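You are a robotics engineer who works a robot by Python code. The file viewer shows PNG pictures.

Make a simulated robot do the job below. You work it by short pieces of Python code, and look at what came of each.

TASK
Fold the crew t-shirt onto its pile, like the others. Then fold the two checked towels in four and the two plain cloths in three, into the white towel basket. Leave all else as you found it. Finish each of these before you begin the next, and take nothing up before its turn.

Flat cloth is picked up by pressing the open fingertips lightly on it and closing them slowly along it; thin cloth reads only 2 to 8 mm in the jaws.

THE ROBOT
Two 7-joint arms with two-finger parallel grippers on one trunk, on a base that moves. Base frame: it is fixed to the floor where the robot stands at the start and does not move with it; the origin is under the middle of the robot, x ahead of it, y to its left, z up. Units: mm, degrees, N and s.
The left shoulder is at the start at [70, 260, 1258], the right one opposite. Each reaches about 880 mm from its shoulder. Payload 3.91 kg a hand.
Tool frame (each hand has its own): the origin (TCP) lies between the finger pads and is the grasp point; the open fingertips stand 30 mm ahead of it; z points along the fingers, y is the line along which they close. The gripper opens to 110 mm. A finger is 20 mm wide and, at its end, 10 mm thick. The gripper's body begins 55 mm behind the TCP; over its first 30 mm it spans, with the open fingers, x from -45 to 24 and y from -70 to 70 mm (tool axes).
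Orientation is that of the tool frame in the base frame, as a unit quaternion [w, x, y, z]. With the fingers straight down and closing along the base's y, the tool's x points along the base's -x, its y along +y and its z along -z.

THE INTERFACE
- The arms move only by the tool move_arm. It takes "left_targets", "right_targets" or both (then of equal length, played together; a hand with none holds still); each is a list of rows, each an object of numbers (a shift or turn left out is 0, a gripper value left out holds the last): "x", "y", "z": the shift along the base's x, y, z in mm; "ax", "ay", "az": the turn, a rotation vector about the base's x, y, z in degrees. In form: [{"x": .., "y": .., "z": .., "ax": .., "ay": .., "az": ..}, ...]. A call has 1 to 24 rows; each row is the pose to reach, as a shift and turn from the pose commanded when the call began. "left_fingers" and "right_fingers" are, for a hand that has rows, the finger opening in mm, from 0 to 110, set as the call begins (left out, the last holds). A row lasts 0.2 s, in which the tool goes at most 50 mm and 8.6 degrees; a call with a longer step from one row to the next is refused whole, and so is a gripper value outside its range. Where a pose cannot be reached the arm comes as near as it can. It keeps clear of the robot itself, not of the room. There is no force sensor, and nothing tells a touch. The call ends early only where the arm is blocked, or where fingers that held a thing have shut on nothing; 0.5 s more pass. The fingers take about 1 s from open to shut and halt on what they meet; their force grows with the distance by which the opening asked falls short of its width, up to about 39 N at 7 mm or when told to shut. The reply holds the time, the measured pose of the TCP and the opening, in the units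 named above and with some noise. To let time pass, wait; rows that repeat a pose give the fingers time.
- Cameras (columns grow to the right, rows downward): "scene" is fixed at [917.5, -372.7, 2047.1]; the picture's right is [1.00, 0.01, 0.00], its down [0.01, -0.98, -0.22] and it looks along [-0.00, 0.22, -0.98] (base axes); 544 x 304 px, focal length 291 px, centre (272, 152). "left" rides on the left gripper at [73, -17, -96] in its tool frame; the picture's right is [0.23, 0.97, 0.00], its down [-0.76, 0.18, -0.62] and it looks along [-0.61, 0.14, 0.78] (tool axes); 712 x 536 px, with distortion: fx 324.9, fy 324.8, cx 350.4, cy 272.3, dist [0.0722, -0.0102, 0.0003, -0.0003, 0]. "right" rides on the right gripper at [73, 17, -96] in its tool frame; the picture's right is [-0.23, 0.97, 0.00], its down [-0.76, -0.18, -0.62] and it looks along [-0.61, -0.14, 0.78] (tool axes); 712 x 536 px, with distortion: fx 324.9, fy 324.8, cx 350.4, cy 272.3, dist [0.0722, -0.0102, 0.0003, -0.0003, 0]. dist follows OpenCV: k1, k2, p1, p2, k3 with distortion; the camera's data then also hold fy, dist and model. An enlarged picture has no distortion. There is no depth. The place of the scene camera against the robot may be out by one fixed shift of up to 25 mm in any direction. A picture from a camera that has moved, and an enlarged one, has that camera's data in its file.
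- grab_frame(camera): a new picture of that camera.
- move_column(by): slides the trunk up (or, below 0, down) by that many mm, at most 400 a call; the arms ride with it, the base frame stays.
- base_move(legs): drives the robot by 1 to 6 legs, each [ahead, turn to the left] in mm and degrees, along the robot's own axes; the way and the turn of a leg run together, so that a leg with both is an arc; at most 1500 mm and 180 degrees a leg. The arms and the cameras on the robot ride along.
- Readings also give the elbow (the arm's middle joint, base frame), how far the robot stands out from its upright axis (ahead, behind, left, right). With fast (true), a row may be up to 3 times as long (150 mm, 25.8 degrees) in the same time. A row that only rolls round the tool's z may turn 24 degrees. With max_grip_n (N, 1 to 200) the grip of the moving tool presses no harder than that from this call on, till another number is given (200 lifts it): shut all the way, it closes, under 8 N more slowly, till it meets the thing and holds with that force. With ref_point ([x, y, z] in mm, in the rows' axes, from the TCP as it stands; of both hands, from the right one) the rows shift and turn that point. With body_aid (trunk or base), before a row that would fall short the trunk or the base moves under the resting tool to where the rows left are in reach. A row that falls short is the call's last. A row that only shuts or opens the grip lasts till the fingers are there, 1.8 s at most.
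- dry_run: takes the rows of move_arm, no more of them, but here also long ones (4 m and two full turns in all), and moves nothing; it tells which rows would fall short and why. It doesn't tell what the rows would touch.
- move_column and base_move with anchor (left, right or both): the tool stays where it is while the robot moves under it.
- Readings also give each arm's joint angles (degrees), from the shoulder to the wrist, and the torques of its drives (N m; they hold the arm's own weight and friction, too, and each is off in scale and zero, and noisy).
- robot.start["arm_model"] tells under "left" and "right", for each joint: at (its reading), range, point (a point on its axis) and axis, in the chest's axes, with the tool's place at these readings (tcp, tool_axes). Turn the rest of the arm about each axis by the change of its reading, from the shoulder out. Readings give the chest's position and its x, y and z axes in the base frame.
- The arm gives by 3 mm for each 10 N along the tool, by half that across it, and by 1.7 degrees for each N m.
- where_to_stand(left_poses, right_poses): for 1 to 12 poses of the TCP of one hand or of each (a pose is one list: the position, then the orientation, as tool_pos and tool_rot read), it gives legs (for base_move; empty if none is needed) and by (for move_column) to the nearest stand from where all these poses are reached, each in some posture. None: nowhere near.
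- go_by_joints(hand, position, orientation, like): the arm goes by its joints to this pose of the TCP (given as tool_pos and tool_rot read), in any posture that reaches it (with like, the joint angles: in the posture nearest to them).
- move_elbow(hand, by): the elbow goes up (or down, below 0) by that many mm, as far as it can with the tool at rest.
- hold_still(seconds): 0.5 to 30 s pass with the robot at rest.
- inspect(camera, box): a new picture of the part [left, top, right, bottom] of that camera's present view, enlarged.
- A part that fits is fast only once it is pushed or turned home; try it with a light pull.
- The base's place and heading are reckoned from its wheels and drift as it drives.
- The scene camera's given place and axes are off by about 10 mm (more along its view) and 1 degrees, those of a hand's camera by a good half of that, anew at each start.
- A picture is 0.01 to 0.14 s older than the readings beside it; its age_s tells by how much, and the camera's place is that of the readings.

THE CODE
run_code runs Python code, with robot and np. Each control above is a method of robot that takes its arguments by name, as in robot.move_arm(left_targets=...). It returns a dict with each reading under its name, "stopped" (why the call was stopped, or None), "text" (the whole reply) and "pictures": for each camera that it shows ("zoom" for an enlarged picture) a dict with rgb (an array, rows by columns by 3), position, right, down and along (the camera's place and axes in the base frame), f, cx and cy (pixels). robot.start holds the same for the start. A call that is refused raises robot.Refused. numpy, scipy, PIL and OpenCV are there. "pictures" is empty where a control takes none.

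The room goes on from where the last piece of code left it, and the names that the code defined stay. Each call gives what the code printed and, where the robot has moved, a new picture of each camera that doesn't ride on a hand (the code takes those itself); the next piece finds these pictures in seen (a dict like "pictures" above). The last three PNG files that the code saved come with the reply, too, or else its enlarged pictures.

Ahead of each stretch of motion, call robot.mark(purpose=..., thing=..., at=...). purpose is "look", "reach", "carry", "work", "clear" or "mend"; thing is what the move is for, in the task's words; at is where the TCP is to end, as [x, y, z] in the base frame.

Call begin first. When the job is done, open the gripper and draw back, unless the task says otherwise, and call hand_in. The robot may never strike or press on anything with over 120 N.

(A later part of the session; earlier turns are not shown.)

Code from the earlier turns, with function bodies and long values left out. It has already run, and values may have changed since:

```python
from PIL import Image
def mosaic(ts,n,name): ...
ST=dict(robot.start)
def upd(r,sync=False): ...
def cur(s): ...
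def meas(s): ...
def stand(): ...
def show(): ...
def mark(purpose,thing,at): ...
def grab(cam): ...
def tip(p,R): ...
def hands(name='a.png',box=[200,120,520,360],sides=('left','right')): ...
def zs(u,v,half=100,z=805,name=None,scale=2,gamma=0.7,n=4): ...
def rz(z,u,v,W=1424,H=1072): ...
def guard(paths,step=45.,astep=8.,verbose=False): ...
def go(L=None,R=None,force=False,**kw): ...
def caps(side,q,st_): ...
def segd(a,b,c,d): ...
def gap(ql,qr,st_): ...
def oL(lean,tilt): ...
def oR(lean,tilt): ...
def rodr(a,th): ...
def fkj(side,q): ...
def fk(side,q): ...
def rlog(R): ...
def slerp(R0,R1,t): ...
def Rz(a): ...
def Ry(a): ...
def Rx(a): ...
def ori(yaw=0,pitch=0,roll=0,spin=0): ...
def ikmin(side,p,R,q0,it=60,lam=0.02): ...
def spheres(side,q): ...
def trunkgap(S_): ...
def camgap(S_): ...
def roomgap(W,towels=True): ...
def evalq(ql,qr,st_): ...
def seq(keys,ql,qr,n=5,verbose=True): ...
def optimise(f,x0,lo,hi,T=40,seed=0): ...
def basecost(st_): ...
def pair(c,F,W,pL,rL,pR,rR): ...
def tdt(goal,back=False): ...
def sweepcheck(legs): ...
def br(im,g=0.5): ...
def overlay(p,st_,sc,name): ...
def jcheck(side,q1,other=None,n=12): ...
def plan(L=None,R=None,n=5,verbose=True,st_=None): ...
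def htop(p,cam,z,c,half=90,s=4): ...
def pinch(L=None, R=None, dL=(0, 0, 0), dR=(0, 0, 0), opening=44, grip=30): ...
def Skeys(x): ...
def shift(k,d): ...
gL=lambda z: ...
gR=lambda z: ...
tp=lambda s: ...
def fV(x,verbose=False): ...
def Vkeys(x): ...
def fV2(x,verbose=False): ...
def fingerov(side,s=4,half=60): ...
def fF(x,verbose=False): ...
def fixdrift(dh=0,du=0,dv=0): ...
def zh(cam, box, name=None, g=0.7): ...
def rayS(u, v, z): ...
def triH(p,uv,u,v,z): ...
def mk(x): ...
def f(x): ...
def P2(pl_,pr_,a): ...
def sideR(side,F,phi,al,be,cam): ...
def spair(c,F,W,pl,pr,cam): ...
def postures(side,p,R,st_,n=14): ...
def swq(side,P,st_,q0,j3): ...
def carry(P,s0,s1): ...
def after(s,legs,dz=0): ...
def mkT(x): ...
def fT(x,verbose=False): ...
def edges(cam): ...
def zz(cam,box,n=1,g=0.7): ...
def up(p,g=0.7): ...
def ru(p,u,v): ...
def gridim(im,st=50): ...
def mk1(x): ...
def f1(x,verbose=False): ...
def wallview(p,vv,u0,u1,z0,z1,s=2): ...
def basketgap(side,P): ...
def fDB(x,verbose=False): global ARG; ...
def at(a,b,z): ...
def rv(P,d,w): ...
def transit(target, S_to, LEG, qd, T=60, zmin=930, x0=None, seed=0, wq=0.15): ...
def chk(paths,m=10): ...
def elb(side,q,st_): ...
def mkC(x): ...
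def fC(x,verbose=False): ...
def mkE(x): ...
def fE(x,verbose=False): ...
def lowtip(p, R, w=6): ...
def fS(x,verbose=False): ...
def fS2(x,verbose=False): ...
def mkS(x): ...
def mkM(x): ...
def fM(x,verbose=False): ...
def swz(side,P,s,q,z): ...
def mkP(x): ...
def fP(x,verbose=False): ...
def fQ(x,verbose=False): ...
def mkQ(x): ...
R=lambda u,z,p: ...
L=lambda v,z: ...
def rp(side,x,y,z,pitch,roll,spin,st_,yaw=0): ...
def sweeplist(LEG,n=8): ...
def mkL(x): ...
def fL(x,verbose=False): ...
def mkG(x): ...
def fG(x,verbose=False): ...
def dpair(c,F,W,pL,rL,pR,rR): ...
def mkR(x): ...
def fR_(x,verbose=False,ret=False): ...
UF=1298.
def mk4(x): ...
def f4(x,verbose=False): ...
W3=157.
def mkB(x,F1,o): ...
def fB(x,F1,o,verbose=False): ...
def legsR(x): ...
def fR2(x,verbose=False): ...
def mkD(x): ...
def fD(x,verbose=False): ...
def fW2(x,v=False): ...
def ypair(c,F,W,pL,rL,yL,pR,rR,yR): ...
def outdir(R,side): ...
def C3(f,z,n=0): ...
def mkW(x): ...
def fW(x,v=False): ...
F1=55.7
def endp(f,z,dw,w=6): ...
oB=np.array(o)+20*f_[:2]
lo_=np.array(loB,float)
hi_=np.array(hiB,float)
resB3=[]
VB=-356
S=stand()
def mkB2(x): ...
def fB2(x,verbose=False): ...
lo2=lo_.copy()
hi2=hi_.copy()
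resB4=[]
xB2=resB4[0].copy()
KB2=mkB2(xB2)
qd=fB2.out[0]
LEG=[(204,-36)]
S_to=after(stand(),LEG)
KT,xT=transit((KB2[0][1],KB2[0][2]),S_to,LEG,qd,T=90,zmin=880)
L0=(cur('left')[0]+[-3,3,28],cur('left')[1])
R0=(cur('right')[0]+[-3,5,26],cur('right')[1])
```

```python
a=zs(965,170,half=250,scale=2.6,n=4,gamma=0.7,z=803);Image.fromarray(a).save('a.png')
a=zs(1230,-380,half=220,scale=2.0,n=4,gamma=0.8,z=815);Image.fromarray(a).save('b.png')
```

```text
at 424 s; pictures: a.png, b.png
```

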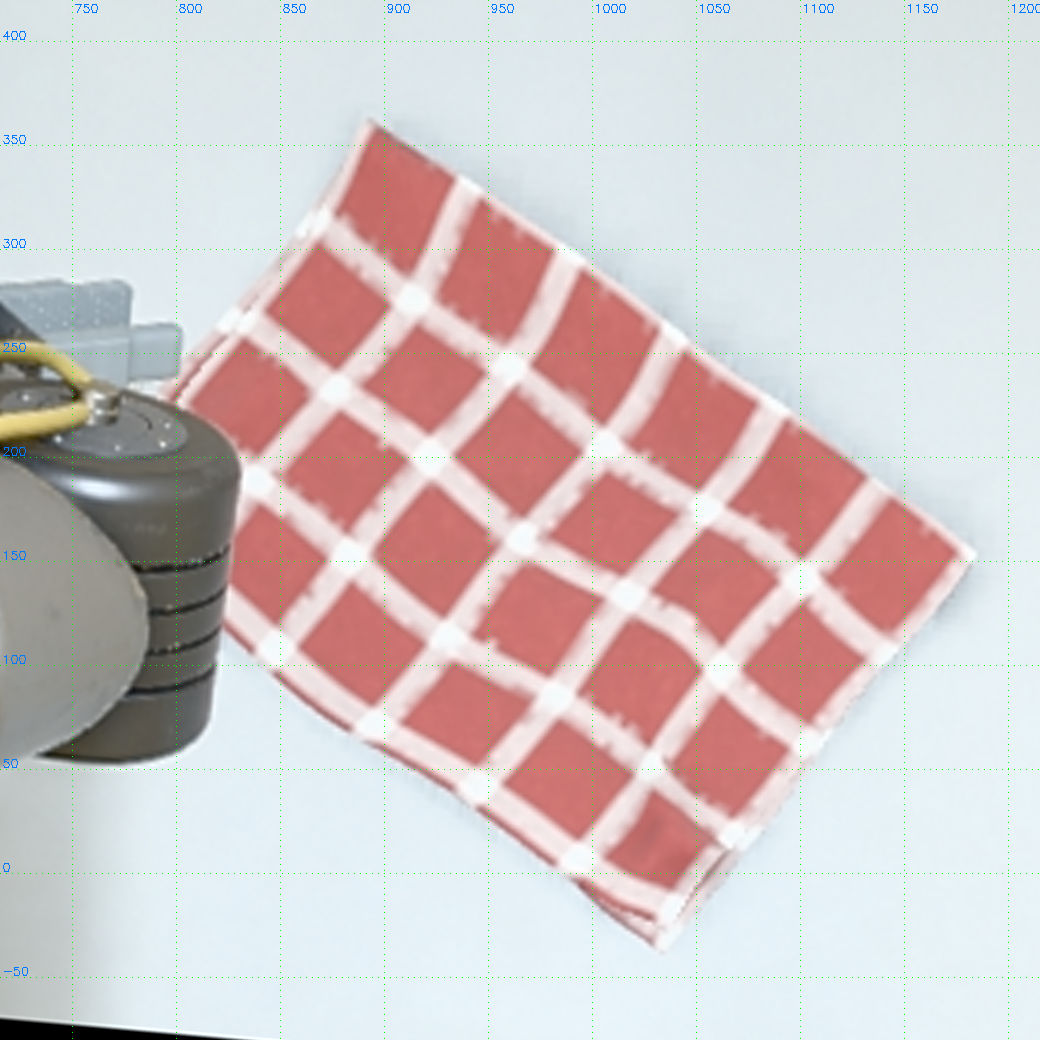

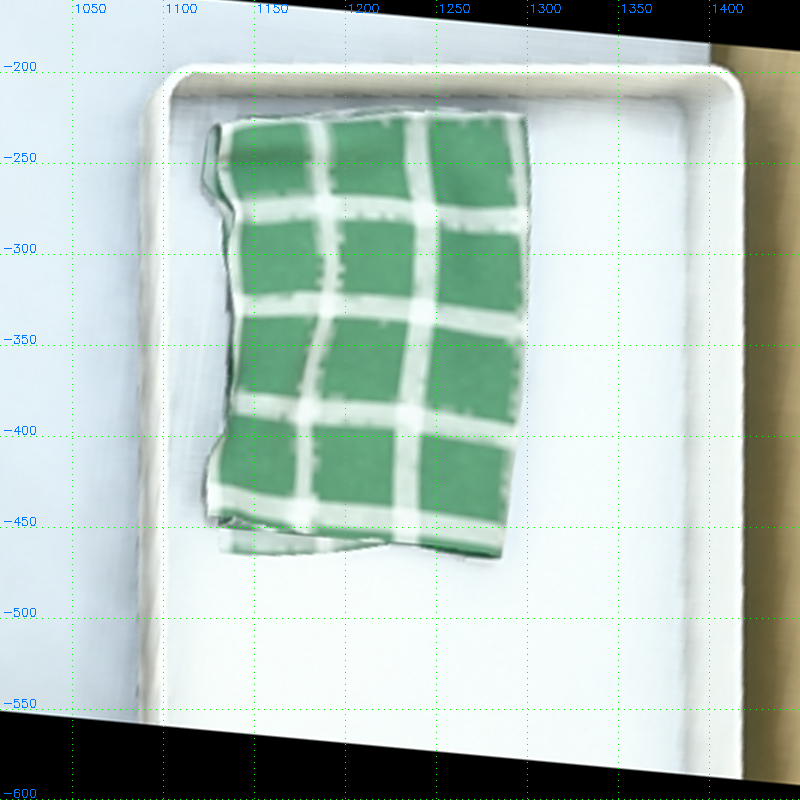

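```python
r=upd(robot.base_move(legs=[list(l) for l in LEG]),True);fixdrift(-0.8);show()
F2=-38.5;fe=Rz(F2)@[1,0,0];ne=Rz(F2)@[0,1,0];ce=np.array([1109,56,0.])
P0=dpair(ce-fe*22+[0,0,858],F2,W3+26,26,0,26,0)
plan(L=[P0[0]],R=[P0[1]])
```

```text
l pos [ 979.5  140.7 1026. ] err [0. 0. 0.] z-axis [ 53 -70 -48] w 33.6 q [  1  42 -32 124 -28 -26 122] elbow [ 674  501 1123]
r pos [1037.1  -20.8  906.7] err [0. 0. 0.] z-axis [ 88 -20 -44] w 34.0 q [  52   -2 -120   81  -27  -99  120] elbow [ 920 -223 1171]
stand [ 566.4    6.8   -0.9 1417. ] t 426.3
[ 566    7   -1 1417] L [  1  41 -33 124 -28 -26 121] R [  52   -1 -120   81  -27  -98  121] {'gap': 86, 'trunk': 49, 'cam': 82, 'room': 72, 'lim': 16, 'j4': 81} err 0 jump 0
[ 566    7   -1 1417] L [ 40  25 -61  76 -46 -36  66] R [ 28  -2 -65  76 -15 -95 114] {'gap': 52, 'trunk': 40, 'cam': 81, 'room': 73, 'lim': 17, 'j4': 75} err 0 jump 14
at 426 s; pictures: scene
```

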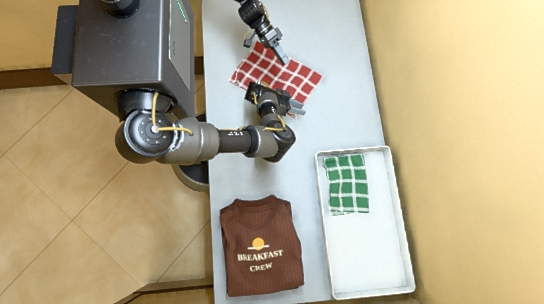

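```python
go(L=[P0[0]],R=[P0[1]],step=40,astep=8)
pl=grab('left');pr=grab('right')
mosaic([htop(pl,'left',806,(1160,135),half=70,s=5),htop(pr,'right',802,(1050,-5),half=70,s=5)],2,'a.png')
hands('b.png',box=[0,0,712,536])
mosaic([fingerov('left'),fingerov('right')],2,'c.png')
```

```text
l pos [1138.7  149.   885. ] err [ 0.2 -0.5  0. ] z-axis [ 34 -28 -90] w 33.6 q [ 40  25 -60  76 -47 -36  65] elbow [ 882  398 1156]
r pos [1024.2    5.4  884.8] err [-0.3 -0.9 -0.2] z-axis [ 35 -27 -90] w 34.0 q [ 28  -2 -66  76 -13 -95 113] elbow [ 820 -217 1090]
stand [ 566.2    6.8   -1.  1417. ] t 429.2
left mm per shown px 0.179
right mm per shown px 0.174
at 429 s; pictures: scene, a.png, b.png, c.png
```

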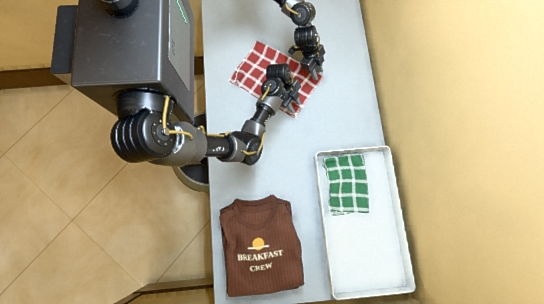

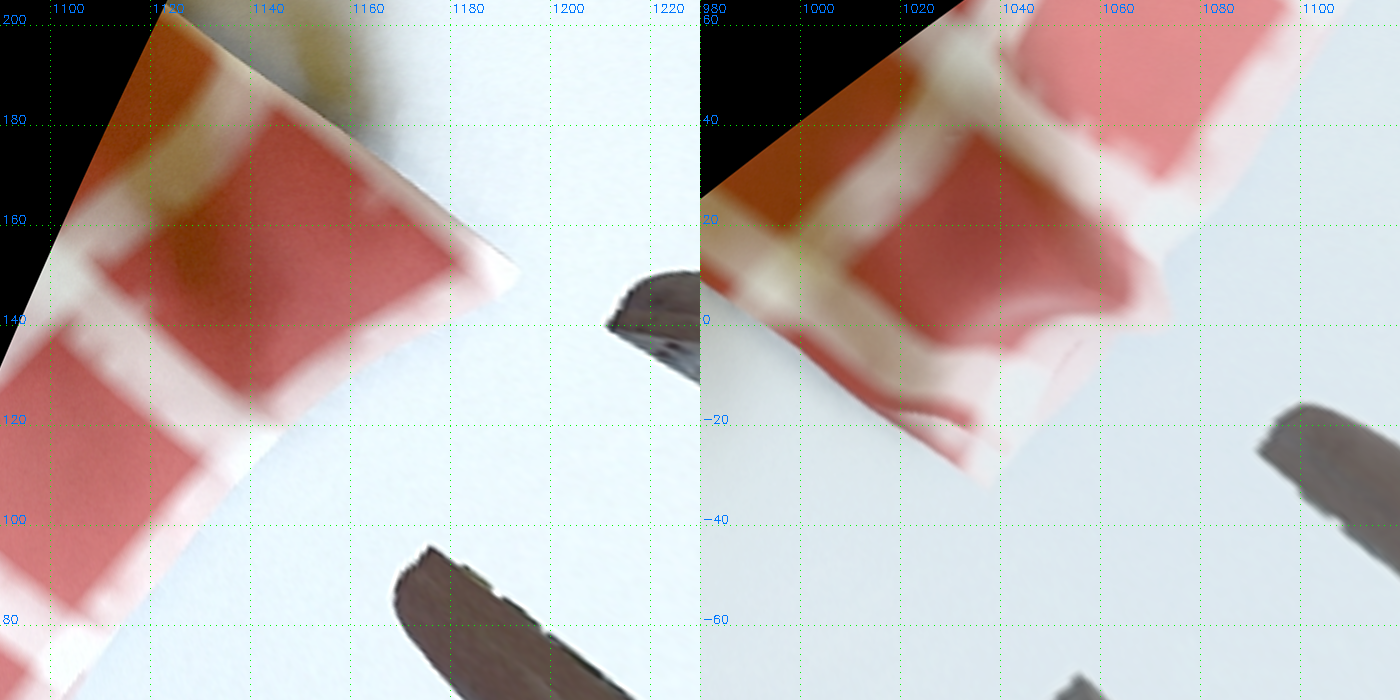

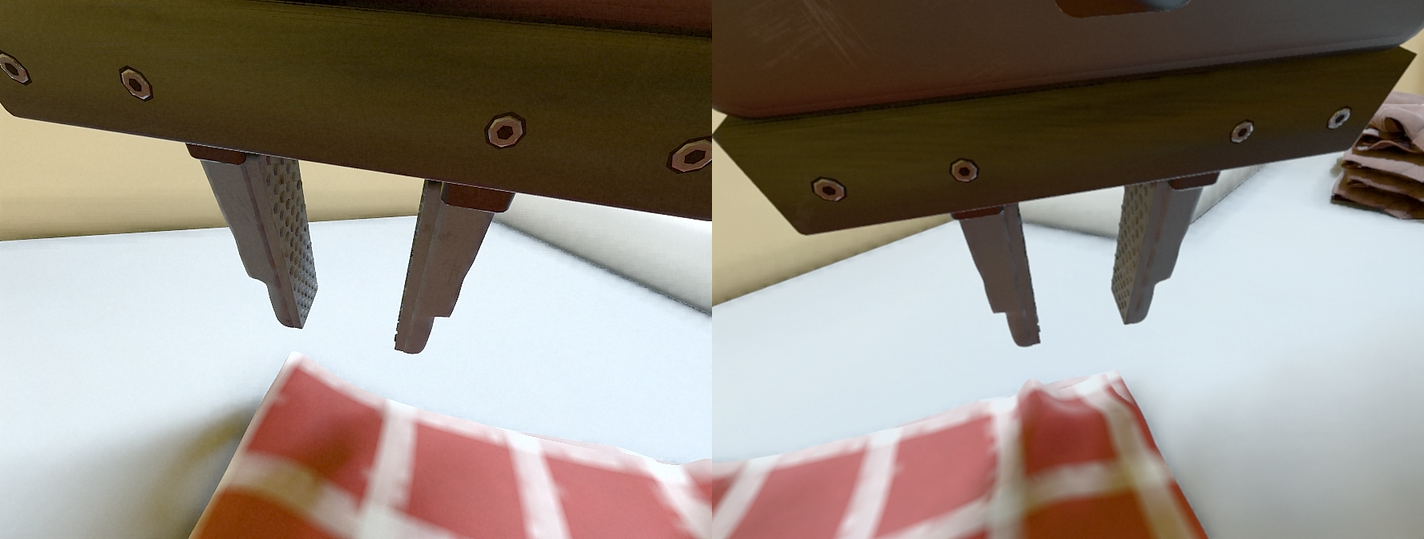

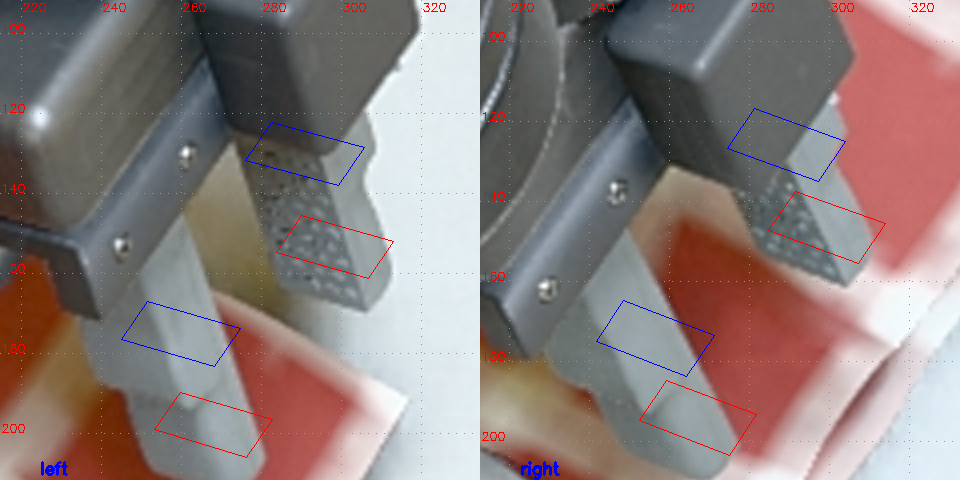

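```python
F2=-36;fe=Rz(F2)@[1,0,0];ne=Rz(F2)@[0,1,0];ce=np.array([1108.5,65,0.]);W3=155
def pp(z,W,back=16): return lowtip(ce-fe*back+ne*W/2+[0,0,z],ori(F2,25,0,0),34),lowtip(ce-fe*back-ne*W/2+[0,0,z],ori(F2,25,0,0),34)
Pa=pp(818,W3+31);Pb=pp(798.7,W3+31)
plan(L=[Pa[0],Pb[0]],R=[Pa[1],Pb[1]])
mark('reach','red checked towel',Pb[1][0])
go(L=[Pa[0],Pb[0]],R=[Pa[1],Pb[1]],step=[25,7],astep=8)
hands('b.png',box=[180,120,540,390])
```

```text
[ 566    7   -1 1417] L [ 40  25 -60  76 -46 -36  65] R [ 28  -2 -66  76 -13 -95 113] {'gap': 53, 'trunk': 40, 'cam': 81, 'room': 129, 'lim': 19, 'j4': 75} err 0 jump 0
[ 566    7   -1 1417] L [ 39  23 -62  69 -41 -34  62] R [ 29  -3 -68  69 -13 -87 112] {'gap': 53, 'trunk': 38, 'cam': 82, 'room': 123, 'lim': 20, 'j4': 68} err 0 jump 1
[ 566    7   -1 1417] L [ 38  22 -63  65 -38 -32  59] R [ 29  -3 -70  64 -12 -83 113] {'gap': 56, 'trunk': 36, 'cam': 87, 'room': 104, 'lim': 19, 'j4': 64} err 0 jump 0
l pos [1140.1  155.9  833. ] err [ 0.1 -1.2  3.3] z-axis [ 34 -25 -91] w 33.6 q [ 38  22 -62  65 -38 -33  59] elbow [ 875  377 1142]
r pos [1030.9    5.8  833.6] err [ 0.3 -0.8  3.9] z-axis [ 35 -25 -90] w 34.0 q [ 29  -4 -70  64 -11 -84 112] elbow [ 824 -207 1094]
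stand [ 566.2    6.8   -1.  1417.3] t 430.7
at 431 s; pictures: scene, b.png
```

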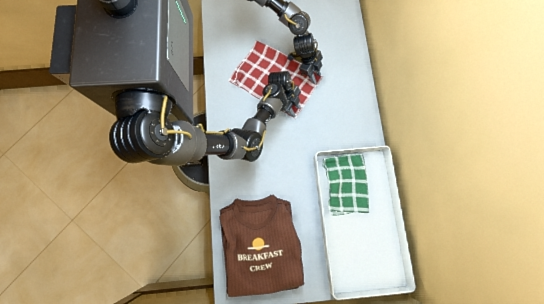

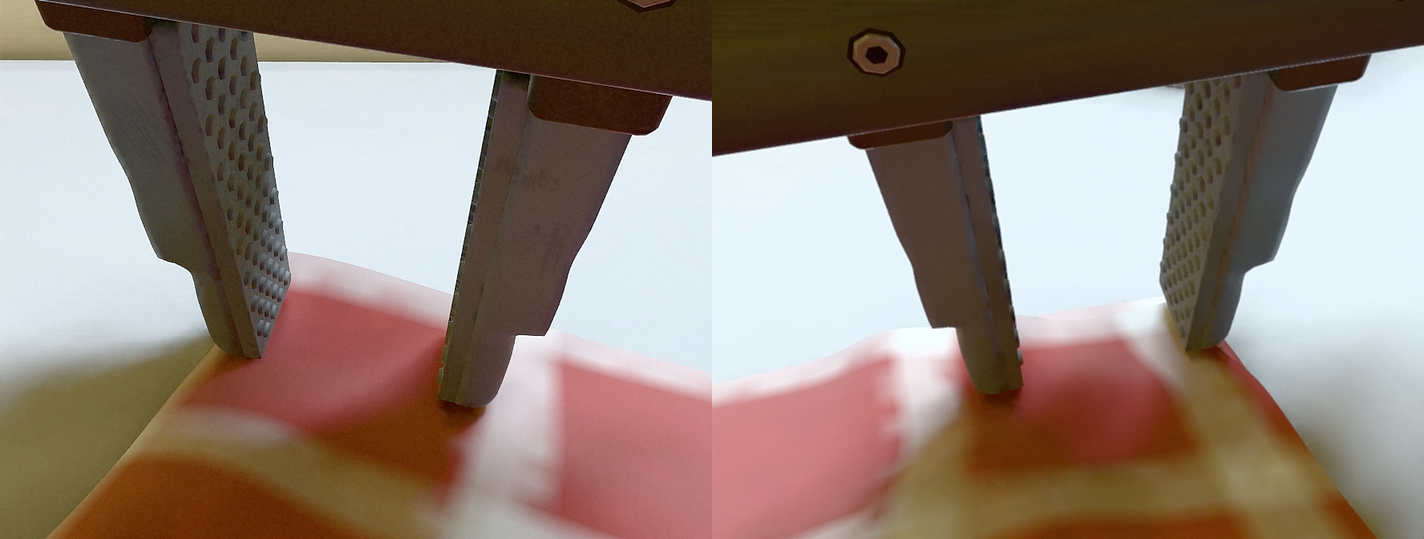

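```python
pinch(L=True,R=True,dL=-ne*15,dR=ne*15,opening=34,grip=30)
hands('b.png',box=[180,120,540,390])
```

```text
l pos [1131.1  144.2  833.2] err [-0.  -0.8  3.5] z-axis [ 35 -24 -91] w 2.5 q [ 37  22 -62  67 -38 -35  60] elbow [ 871  375 1137]
r pos [1038.8   18.6  833.5] err [-0.6 -0.1  3.8] z-axis [ 34 -25 -91] w 2.1 q [ 30  -6 -70  60 -11 -82 112] elbow [ 830 -191 1100]
stand [ 566.2    6.8   -1.  1417.1] t 434.0
at 434 s; pictures: scene, b.png
```

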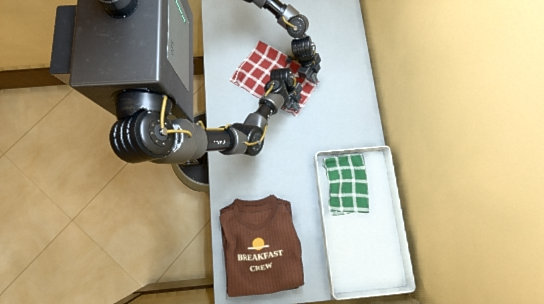

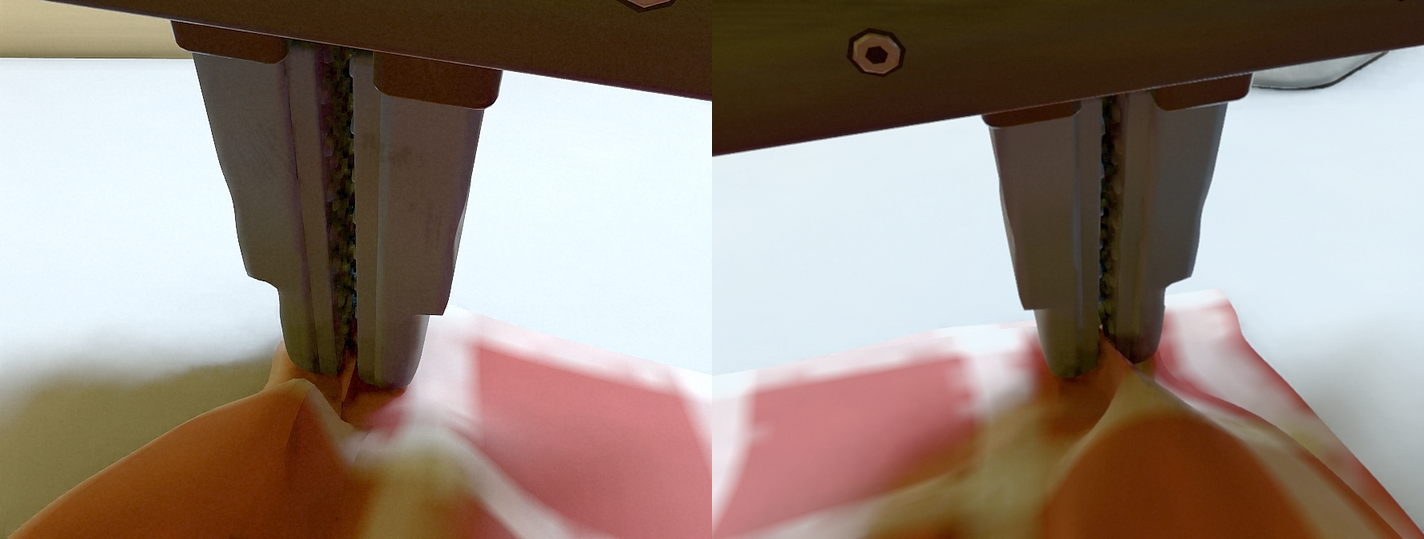

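```python
Pr=cur('right')
mark('mend','red checked towel',Pr[0])
up1=(Pr[0]+[0,0,7.5],Pr[1]);up2=(Pr[0]+[0,0,7.5]-ne*19,Pr[1])
go(R=[up1],step=8,quiet=True,force=True)
go(R=[up1,up2,up2],rf=40,step=20,force=True)
hands('b.png',box=[180,120,540,390],sides=('right',))
pr=grab('right');Image.fromarray(htop(pr,'right',802,(1045,-5),half=50,s=8)).save('a.png')
print(tp('right'))
```

```text
l pos [1131.3  144.2  833.2] err [ 0.2 -0.8  3.5] z-axis [ 34 -25 -91] w 2.5 q [ 37  22 -62  67 -38 -35  60] elbow [ 871  375 1137]
r pos [1027.7    2.6  837.5] err [-0.6 -0.7  0.3] z-axis [ 34 -25 -91] w 40.0 q [ 28  -3 -69  67 -11 -85 112] elbow [ 821 -213 1091]
stand [ 566.2    6.8   -1.  1417.1] t 436.1
[1038.5   -4.1  810. ]
at 436 s; pictures: scene, b.png, a.png
```

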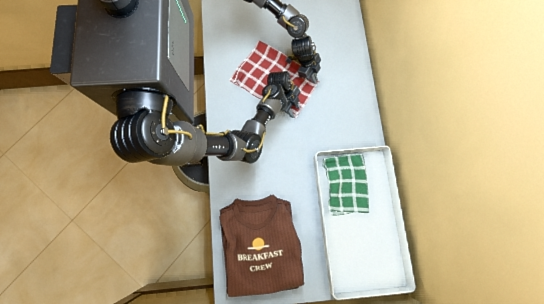

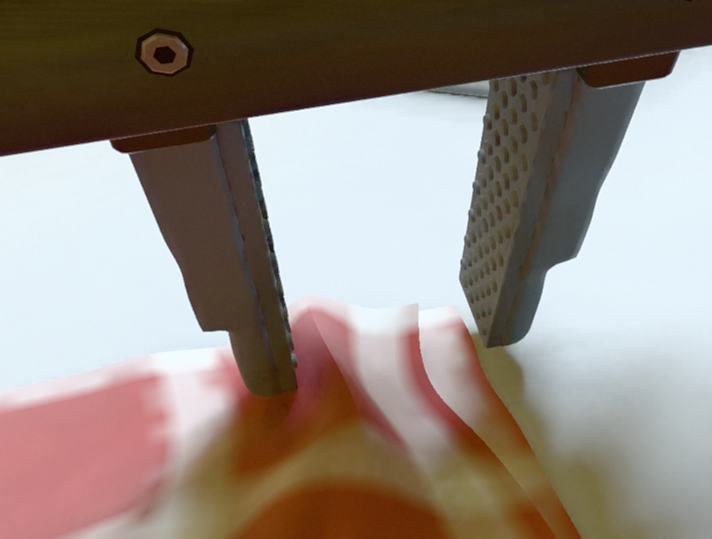

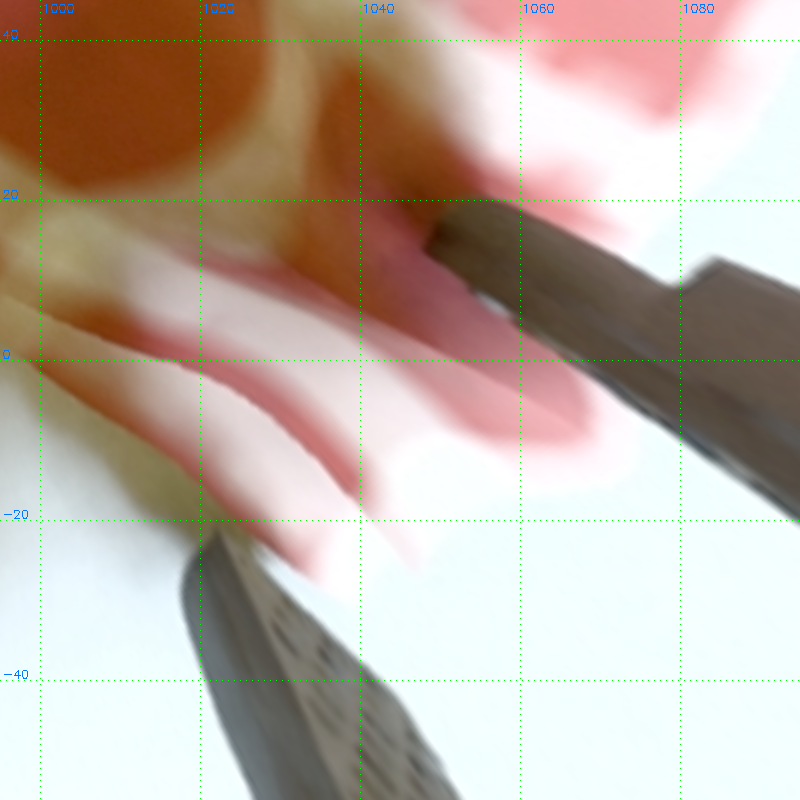

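```python
Pc=cur('right');a=(Pc[0]+ne*4.5,Pc[1]);b=(Pc[0]+ne*4.5+[0,0,-8.3],Pc[1])
go(R=[a,b],rf=31,step=[5,4.5],force=True)
hands('a.png',box=[180,120,540,390],sides=('right',))
pinch(R=True,dR=ne*13.5,opening=31,grip=30)
hands('b.png',box=[180,120,540,390])
```

```text
l pos [1131.2  144.1  833.2] err [ 0.1 -0.9  3.5] z-axis [ 35 -24 -91] w 2.5 q [ 37  22 -62  67 -38 -35  60] elbow [ 871  375 1137]
r pos [1031.1    6.6  833.1] err [ 0.2 -0.4  4.2] z-axis [ 35 -25 -91] w 31.3 q [ 29  -4 -70  64 -10 -84 112] elbow [ 824 -206 1094]
stand [ 566.2    6.8   -1.  1417.2] t 437.2
l pos [1131.1  144.2  833.2] err [-0.  -0.8  3.5] z-axis [ 35 -25 -90] w 2.5 q [ 37  22 -62  67 -38 -35  60] elbow [ 871  375 1137]
r pos [1038.5   18.9  833.3] err [-0.4  1.   4.4] z-axis [ 35 -25 -90] w 3.2 q [ 30  -6 -70  60  -9 -82 111] elbow [ 829 -192 1099]
stand [ 566.2    6.8   -1.  1417.1] t 440.8
at 441 s; pictures: scene, a.png, b.png
```

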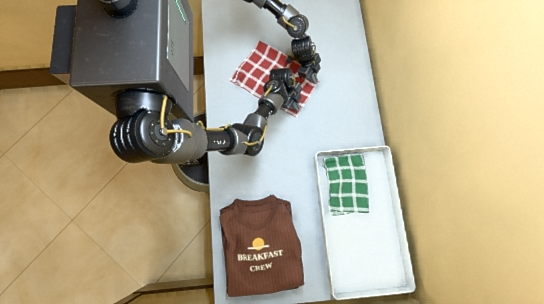

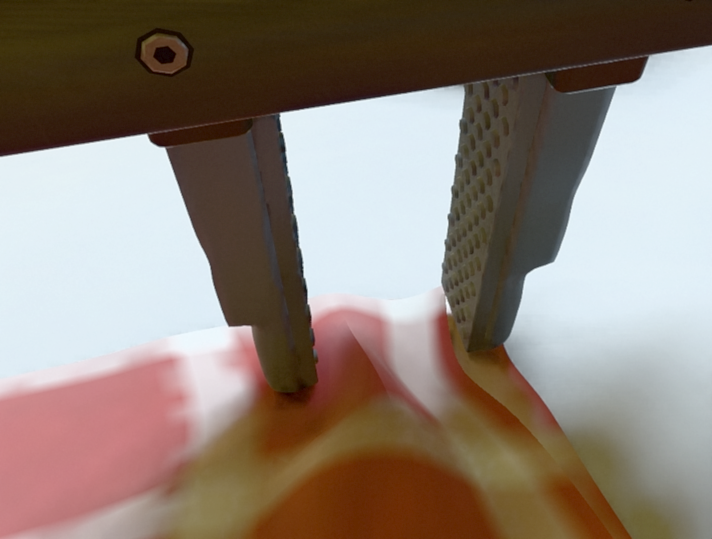

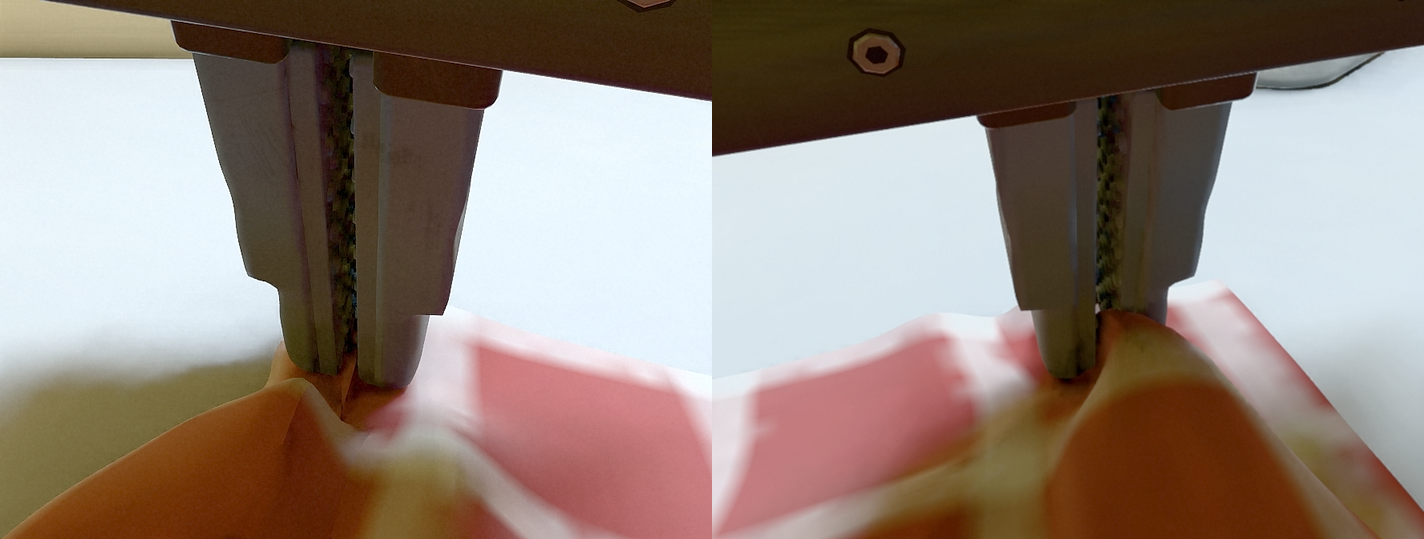

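```python
tI=tp('right')+ne*1.5   # inner finger's face, stays here
z0=tI[2]
def rpose(w,roll,dz):
    R=ori(F2,25,roll,0);return tip(tI+[0,0,dz]-R[:,1]*np.sign(R[:,1]@ne)*w/2,R)
u1=rpose(3,0,9.5);u2=rpose(31,2.0,9.5)
go(R=[u1],step=10,quiet=True,force=True)
go(R=[u1,u2,rpose(31,2.0,3),rpose(31,2.0,-2.2)],rf=31,step=[20,20,7,6],force=True)
hands('a.png',box=[180,120,540,390],sides=('right',))
Rm=meas('right')[1];print('roll',np.degrees(np.arcsin(Rm[2,1]*np.sign(Rm[:,1]@ne))))
```

```text
l pos [1130.9  144.1  833.3] err [-0.2 -0.9  3.6] z-axis [ 35 -25 -90] w 2.5 q [ 37  22 -62  67 -37 -35  60] elbow [ 871  375 1137]
r pos [1030.4    5.4  832.9] err [ 0.2 -0.3  6.7] z-axis [ 36 -22 -91] w 30.8 q [ 29  -2 -70  66 -14 -82 116] elbow [ 826 -215 1094]
stand [ 566.3    6.7   -1.  1417.3] t 443.2
roll 1.6744321873037302
at 443 s; pictures: scene, a.png
```

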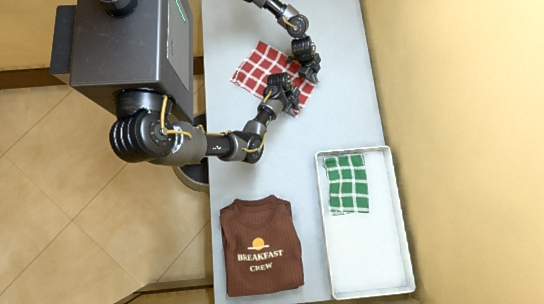

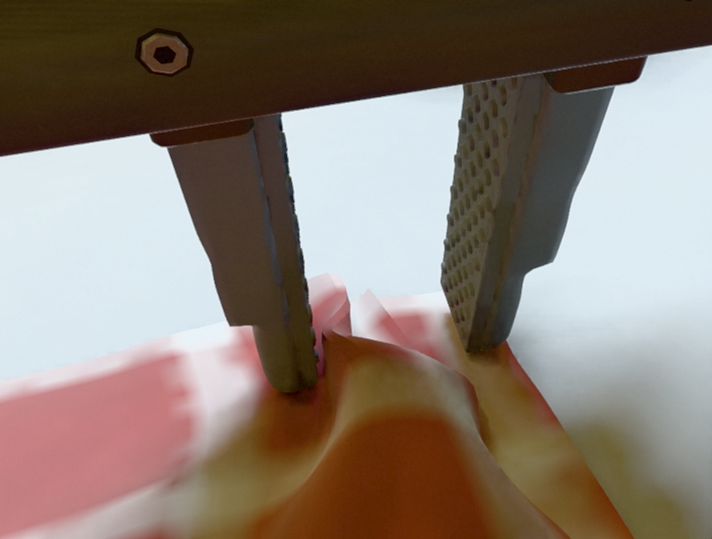

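```python
ps=[rpose(w,r,-2.2) for w,r in ((29,2.2),(26,2.5),(23,2.8),(21,3.0))]
go(R=ps,rf=21,max_grip_n=7.9,force=True)
hands('a.png',box=[180,120,540,390],sides=('right',))
Rm=meas('right')[1];print('roll',np.degrees(np.arcsin(Rm[2,1]*np.sign(Rm[:,1]@ne))))
```

```text
l pos [1130.9  144.   833.2] err [-0.2 -1.   3.5] z-axis [ 35 -24 -91] w 2.5 q [ 37  22 -62  67 -37 -35  60] elbow [ 871  375 1137]
r pos [1032.     9.4  832.9] err [-0.9  0.1  6.7] z-axis [ 38 -22 -90] w 20.7 q [ 30  -3 -72  65 -13 -82 116] elbow [ 828 -213 1095]
stand [ 566.2    6.8   -1.  1416.9] t 444.5
roll 2.3195322695397396
at 444 s; pictures: scene, a.png
```

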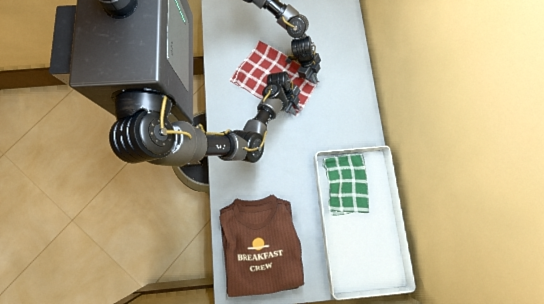

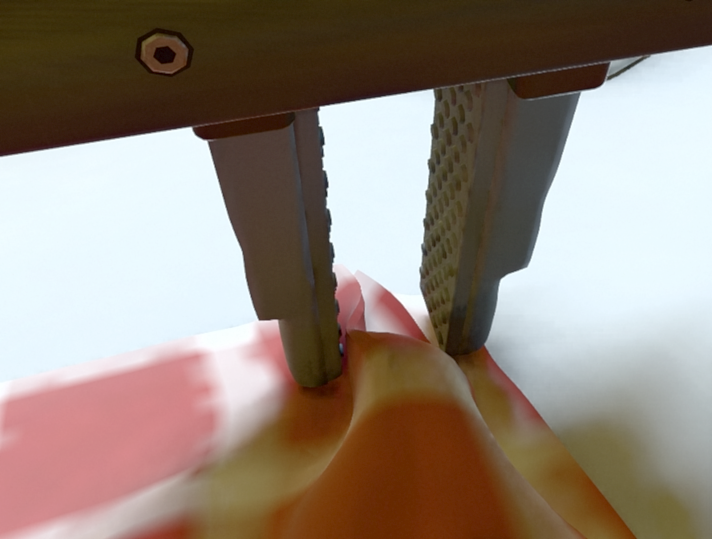

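```python
ps=[rpose(w,r,-2.0) for w,r in ((19,3.2),(16,3.5),(13,3.8),(10,4.1),(7,4.3),(5,4.5))]
go(R=ps,rf=0,max_grip_n=7.9,force=True,quiet=True)
go(R=[rpose(5,4.5,0)],max_grip_n=30,force=True)
hands('a.png',box=[180,120,540,390])
a=zs(1080,30,half=90,scale=2,n=4);Image.fromarray(a).save('b.png')
```

```text
l pos [1131.   144.   833.2] err [-0.1 -1.   3.5] z-axis [ 35 -25 -90] w 2.5 q [ 37  22 -62  67 -38 -35  60] elbow [ 871  375 1137]
r pos [1036.7   16.   833.4] err [-0.3  0.8  4.8] z-axis [ 39 -18 -90] w 3.7 q [ 30  -3 -72  65 -13 -79 116] elbow [ 830 -213 1096]
stand [ 566.2    6.8   -1.  1416.9] t 446.3
at 447 s; pictures: scene, a.png, b.png
```

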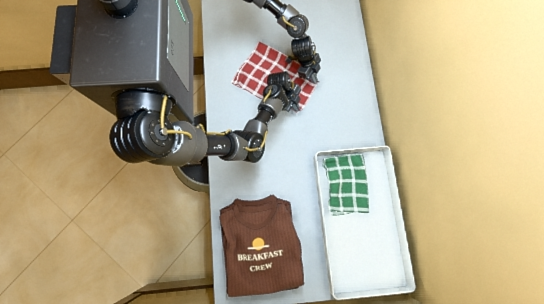

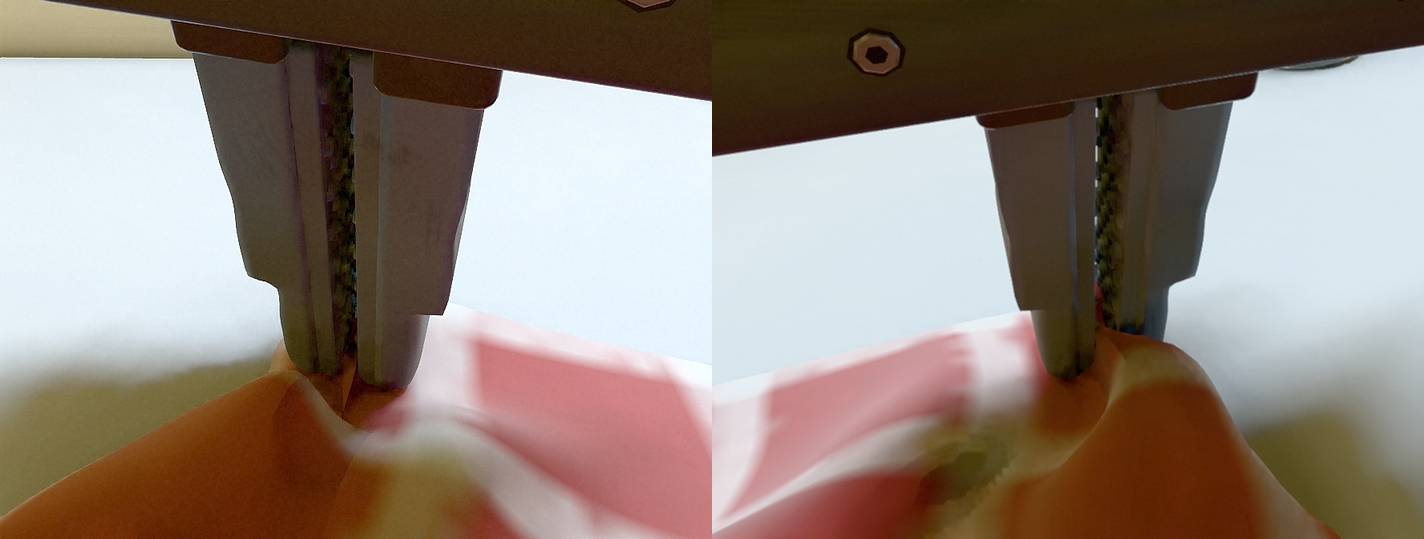

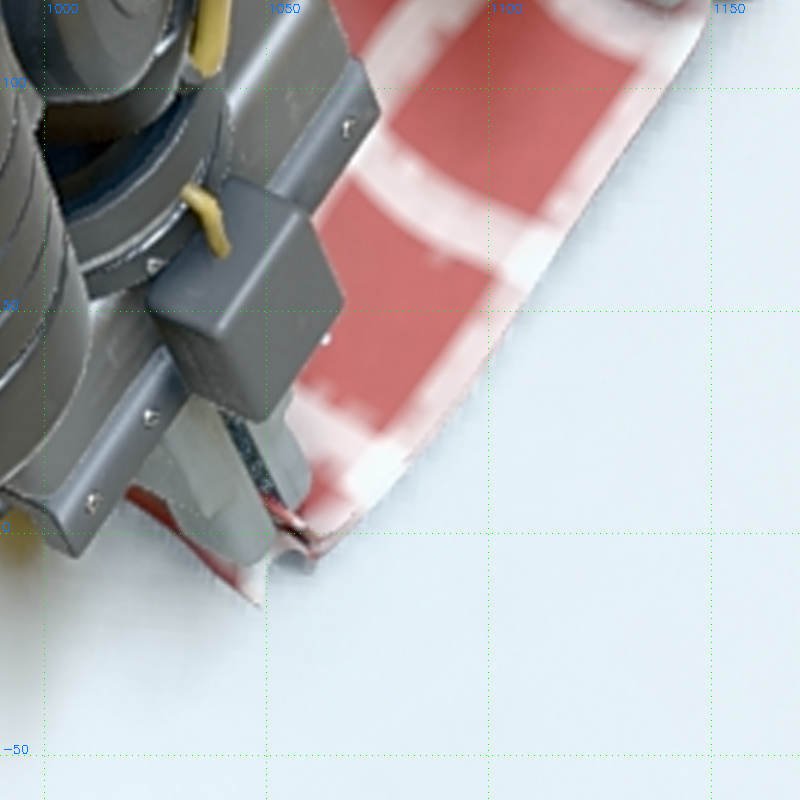

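```python
fixdrift(0,-1.5,-5)
W3=float(np.linalg.norm((tp('left')-tp('right'))[:2]));cc=(tp('left')+tp('right'))/2;print(W3,cc)
U=dpair([*(cc-fe*8)[:2],865],F2,W3,30,-5,26,6)
plan(L=[U[0]],R=[U[1]])
mark('carry','red checked towel',[1300,-434,1200])
go(L=[U[0]],R=[U[1]],step=20)
hands('a.png',box=[0,100,712,536])
a=zs(1090,70,half=150,scale=2,n=1);Image.fromarray(a).save('b.png')
```

```text
157.99231508122423 [1093.5   68.6  802. ]
[ 565    2   -1 1417] L [ 37  22 -62  67 -37 -34  59] R [ 30  -2 -72  65 -13 -79 116] {'gap': 36, 'trunk': 39, 'cam': 94, 'room': 102, 'lim': 20, 'j4': 64} err 0 jump 0
[ 565    2   -1 1417] L [ 36  29 -58  81 -44 -32  65] R [ 29   0 -68  80 -15 -90 115] {'gap': 39, 'trunk': 41, 'cam': 85, 'room': 114, 'lim': 21, 'j4': 68} err 0 jump 3
l pos [1122.9  147.8  891.3] err [-0.  -0.3  0.4] z-axis [ 35 -35 -87] w 2.5 q [ 37  29 -59  81 -44 -32  66] elbow [ 863  415 1153]
r pos [1028.7   13.7  891.7] err [ 0.6 -0.8 -0.1] z-axis [ 41 -17 -89] w 3.5 q [ 29   0 -68  80 -14 -90 114] elbow [ 823 -235 1091]
stand [ 564.7    1.8   -1.  1416.7] t 448.5
at 449 s; pictures: scene, a.png, b.png
```

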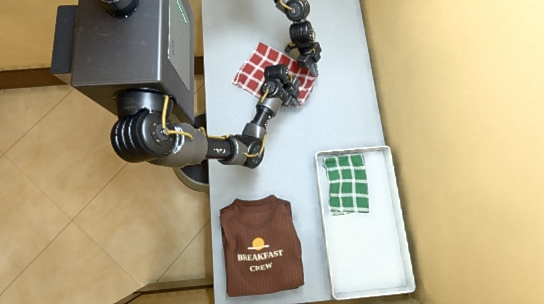

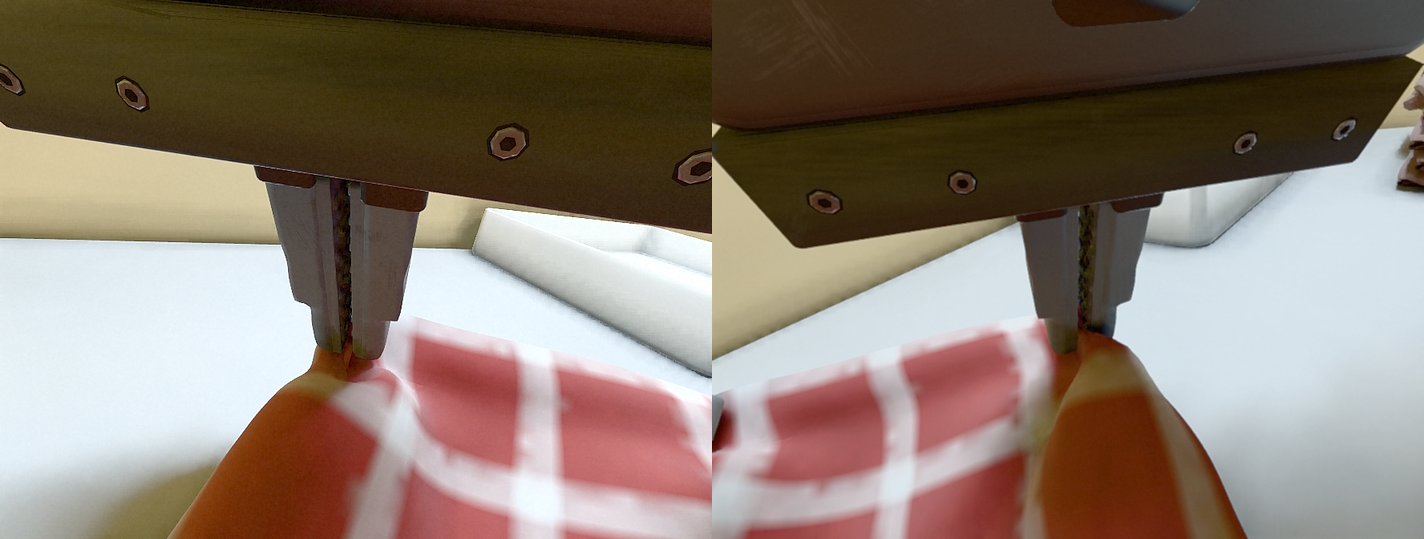

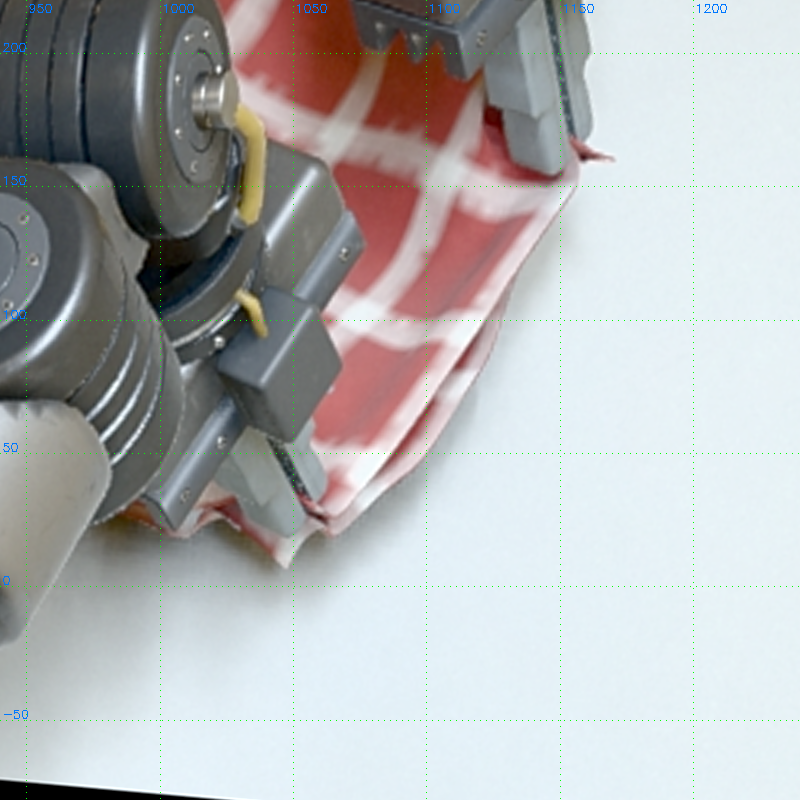

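```python
S=stand();q0=np.array(ST['left_joint angles']),np.array(ST['right_joint angles']);H3=334;cc=(tp('left')+tp('right'))/2;W3=157
def mkB3(x):
    s3=S;s4=after(s3,[(x[32],x[33])],x[4]);s3b=np.r_[s4[:3],s3[3]];vb=x[1]
    Hh=dpair((x[7],x[8],890+H3),x[9],W3,*x[10:14]);B=dpair((UF+35,vb,max(890+H3,845+H3-x[4])),0,W3,*x[14:18])
    return [(s3,cur('left'),cur('right')),(s3,*dpair([*(cc-fe*x[0])[:2],1040],(F2+x[9])/2,W3,*x[26:30])),(s3,*Hh),(s3b,*(carry(P,s3,s3b) for P in Hh)),(s3b,*B),(s4,*(carry(P,s3b,s4) for P in B)),
       (s4,*dpair((UF-172,vb,975),0,W3,*x[18:22])),(s4,lowtip((UF-16,vb+W3/2,812),ori(0,x[22],x[23],0)),lowtip((UF-16,vb-W3/2,812),ori(0,x[24],x[25],0)))]
def fB3(x,verbose=False):
    K=mkB3(x)
    c,out=seq(K,*q0,n=3,verbose=verbose)
    c+=basecost(K[-1][0])+0.01*abs(x[4])+0.01*abs(x[32])+0.05*abs(x[33])+0.3*(abs(x[22]-25)+abs(x[24]-25))+0.5*(abs(x[23])+abs(x[25]))+0.03*np.abs(x[[11,13,15,17,19,21,27,29]]).sum()
    c+=0.2*(np.maximum(0,x[[11,15,19,27]]).sum()+np.maximum(0,-x[[13,17,21,29]]).sum())+0.4*abs(x[1]+346)
    c+=0.02*np.linalg.norm(K[3][1][0]-K[4][1][0])+0.02*np.linalg.norm(K[1][1][0]-K[2][1][0])
    for ql,qr in out: c+=sum(3*max(0,-6-q[1]) for q in (ql,qr))
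    g=[min(basketgap('left',k[1]),basketgap('right',k[2])) for k in (K[-2],K[-1])]
    c+=3*sum(max(0,11-a) for a in g)
    E=np.array([elb('right',a[1],k[0]) for a,k in zip(out,K)]);c+=0.4*np.maximum(0,-570-E[:,1]).sum()
    if verbose: print('basket gaps',np.round(g),np.round(E[:,1]))
    return c
lo3=lo2.copy();hi3=hi2.copy();lo3[0]=20;hi3[0]=110;lo3[1]=-372;hi3[1]=-340;hi3[[22,24]]=50
res5=[]
for sd,x0 in enumerate(resB4):
    x0=x0.copy();x0[0]=70;x0[1]=-358
    x=optimise(fB3,np.clip(x0,lo3,hi3),lo3,hi3,T=120,seed=sd)
    print(np.round(x).astype(int).tolist());fB3(x,True);res5.append(x)
```

```text
evals 3775 cost 61.0
[20, -359, -26, 1301, -142, 28, 28, 1233, -117, -29, 63, -6, 59, 24, 67, -13, 79, 0, 52, -9, 58, 10, 27, -15, 45, 0, 62, -10, 24, 19, -51, -84, 55, -21]
[ 565    2   -1 1417] L [ 37  29 -59  81 -44 -32  66] R [ 29   0 -68  80 -14 -90 114] {'gap': 49, 'trunk': 46, 'cam': 85, 'room': 116, 'lim': 22, 'j4': 79} err 0 jump 0
[ 565    2   -1 1417] L [ 23  47 -49 113 -18 -24  58] R [  21   -2  -49  113  -19 -106   94] {'gap': 63, 'trunk': 38, 'cam': 60, 'room': 35, 'lim': 8, 'j4': 93} err 0 jump 14
[ 565    2   -1 1417] L [ 60  13 -51  91 -42 -47  79] R [ 33  16 -25 122 -23 -90  66] {'gap': 86, 'trunk': 60, 'cam': 53, 'room': 68, 'lim': 8, 'j4': 90} err 0 jump 13
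[ 619   -9  -22 1417] L [ 60  13 -51  91 -42 -47  79] R [ 33  16 -25 123 -23 -90  66] {'gap': 84, 'trunk': 84, 'cam': 54, 'room': 132, 'lim': 19, 'j4': 90} err 0 jump 2
[ 619   -9  -22 1417] L [ 72   3 -60  81 -23 -86  91] R [ 55  15 -26  82 -27 -39  46] {'gap': 52, 'trunk': 67, 'cam': 65, 'room': 69, 'lim': 26, 'j4': 80} err 0 jump 18
[ 619   -9  -22 1274] L [ 72   3 -60  81 -23 -86  91] R [ 55  15 -26  82 -27 -39  46] {'gap': 55, 'trunk': 67, 'cam': 75, 'room': 69, 'lim': 26, 'j4': 80} err 0 jump 0
[ 619   -9  -22 1274] L [  51   -4  -72   95  -19 -107  104] R [ 28  33 -16 108 -58 -36  70] {'gap': 58, 'trunk': 44, 'cam': 66, 'room': 48, 'lim': 8, 'j4': 89} err 0 jump 13
[ 619   -9  -22 1274] L [ 49  -6 -43  49 -25 -61  85] R [ 44  11 -34  53 -27 -35  37] {'gap': 60, 'trunk': 42, 'cam': 75, 'room': 39, 'lim': 17, 'j4': 48} err 0 jump 23
basket gaps [98.  5.] [-234. -226. -353. -443. -475. -475. -526. -433.]
evals 5039 cost 57.3
[20, -357, -36, 1425, -132, 28, 28, 1247, 29, -2, 68, -6, 68, 8, 69, -21, 61, -7, 40, -14, 37, 17, 27, -14, 41, 0, 49, -12, 52, 18, 17, -56, 52, -22]
[ 565    2   -1 1417] L [ 37  29 -59  81 -44 -32  66] R [ 29   0 -68  80 -14 -90 114] {'gap': 49, 'trunk': 46, 'cam': 85, 'room': 116, 'lim': 22, 'j4': 79} err 0 jump 0
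[ 565    2   -1 1417] L [ 29  45 -49 121 -36 -45  83] R [  51   10  -93  114  -20 -101  124] {'gap': 59, 'trunk': 59, 'cam': 81, 'room': 36, 'lim': 14, 'j4': 93} err 0 jump 15
[ 565    2   -1 1417] L [ 54  28 -57 111 -24 -73  84] R [ 65  20 -73 106 -25 -78  99] {'gap': 53, 'trunk': 83, 'cam': 81, 'room': 54, 'lim': 19, 'j4': 105} err 0 jump 13
[ 615   -9  -23 1417] L [ 54  28 -57 111 -24 -73  84] R [ 65  20 -72 106 -25 -78  99] {'gap': 51, 'trunk': 97, 'cam': 80, 'room': 112, 'lim': 30, 'j4': 105} err 0 jump 2
[ 615   -9  -23 1417] L [ 69   9 -60  87 -18 -78  86] R [ 75  17 -50  71 -47 -46  80] {'gap': 50, 'trunk': 79, 'cam': 78, 'room': 69, 'lim': 32, 'j4': 71} err 0 jump 15
[ 615   -9  -23 1285] L [ 69   9 -60  87 -18 -78  86] R [ 75  17 -50  71 -47 -46  80] {'gap': 56, 'trunk': 79, 'cam': 79, 'room': 69, 'lim': 32, 'j4': 71} err 0 jump 0
[ 615   -9  -23 1285] L [  41   -4  -54   98  -19 -102   90] R [ 53  36 -40  91 -74 -21  92] {'gap': 66, 'trunk': 42, 'cam': 61, 'room': 74, 'lim': 10, 'j4': 81} err 0 jump 14
[ 615   -9  -23 1285] L [ 47  -6 -41  48 -19 -62  79] R [ 55  11 -55  42 -31 -26  56] {'gap': 56, 'trunk': 42, 'cam': 69, 'room': 75, 'lim': 17, 'j4': 41} err 0 jump 23
basket gaps [97.  6.] [-234. -303. -367. -501. -501. -501. -570. -443.]
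at 449 s; pictures: none, as the robot has not moved
```

```python
xB3=res5[1].copy();K3=mkB3(xB3)
go(L=[K3[1][1],K3[2][1]],R=[K3[1][2],K3[2][2]],dry=True)
```

```text
left q min [ 29.  28. -57.  90. -43. -73.  70.] max [ 54.  45. -47. 121. -23. -35.  89.] end [ 54.  28. -56. 111. -23. -73.  82.] elbow [ 798.  408. 1155.] [ 931.  509. 1224.]
right q min [  32.    3.  -93.   88.  -26. -101.  100.] max [ 66.  20. -73. 114. -15. -78. 124.] end [ 66.  20. -73. 106. -26. -78. 100.] elbow [ 837. -367. 1099.] [ 965. -254. 1274.]
12 rows; every row is in reach
at 449 s; pictures: scene
```

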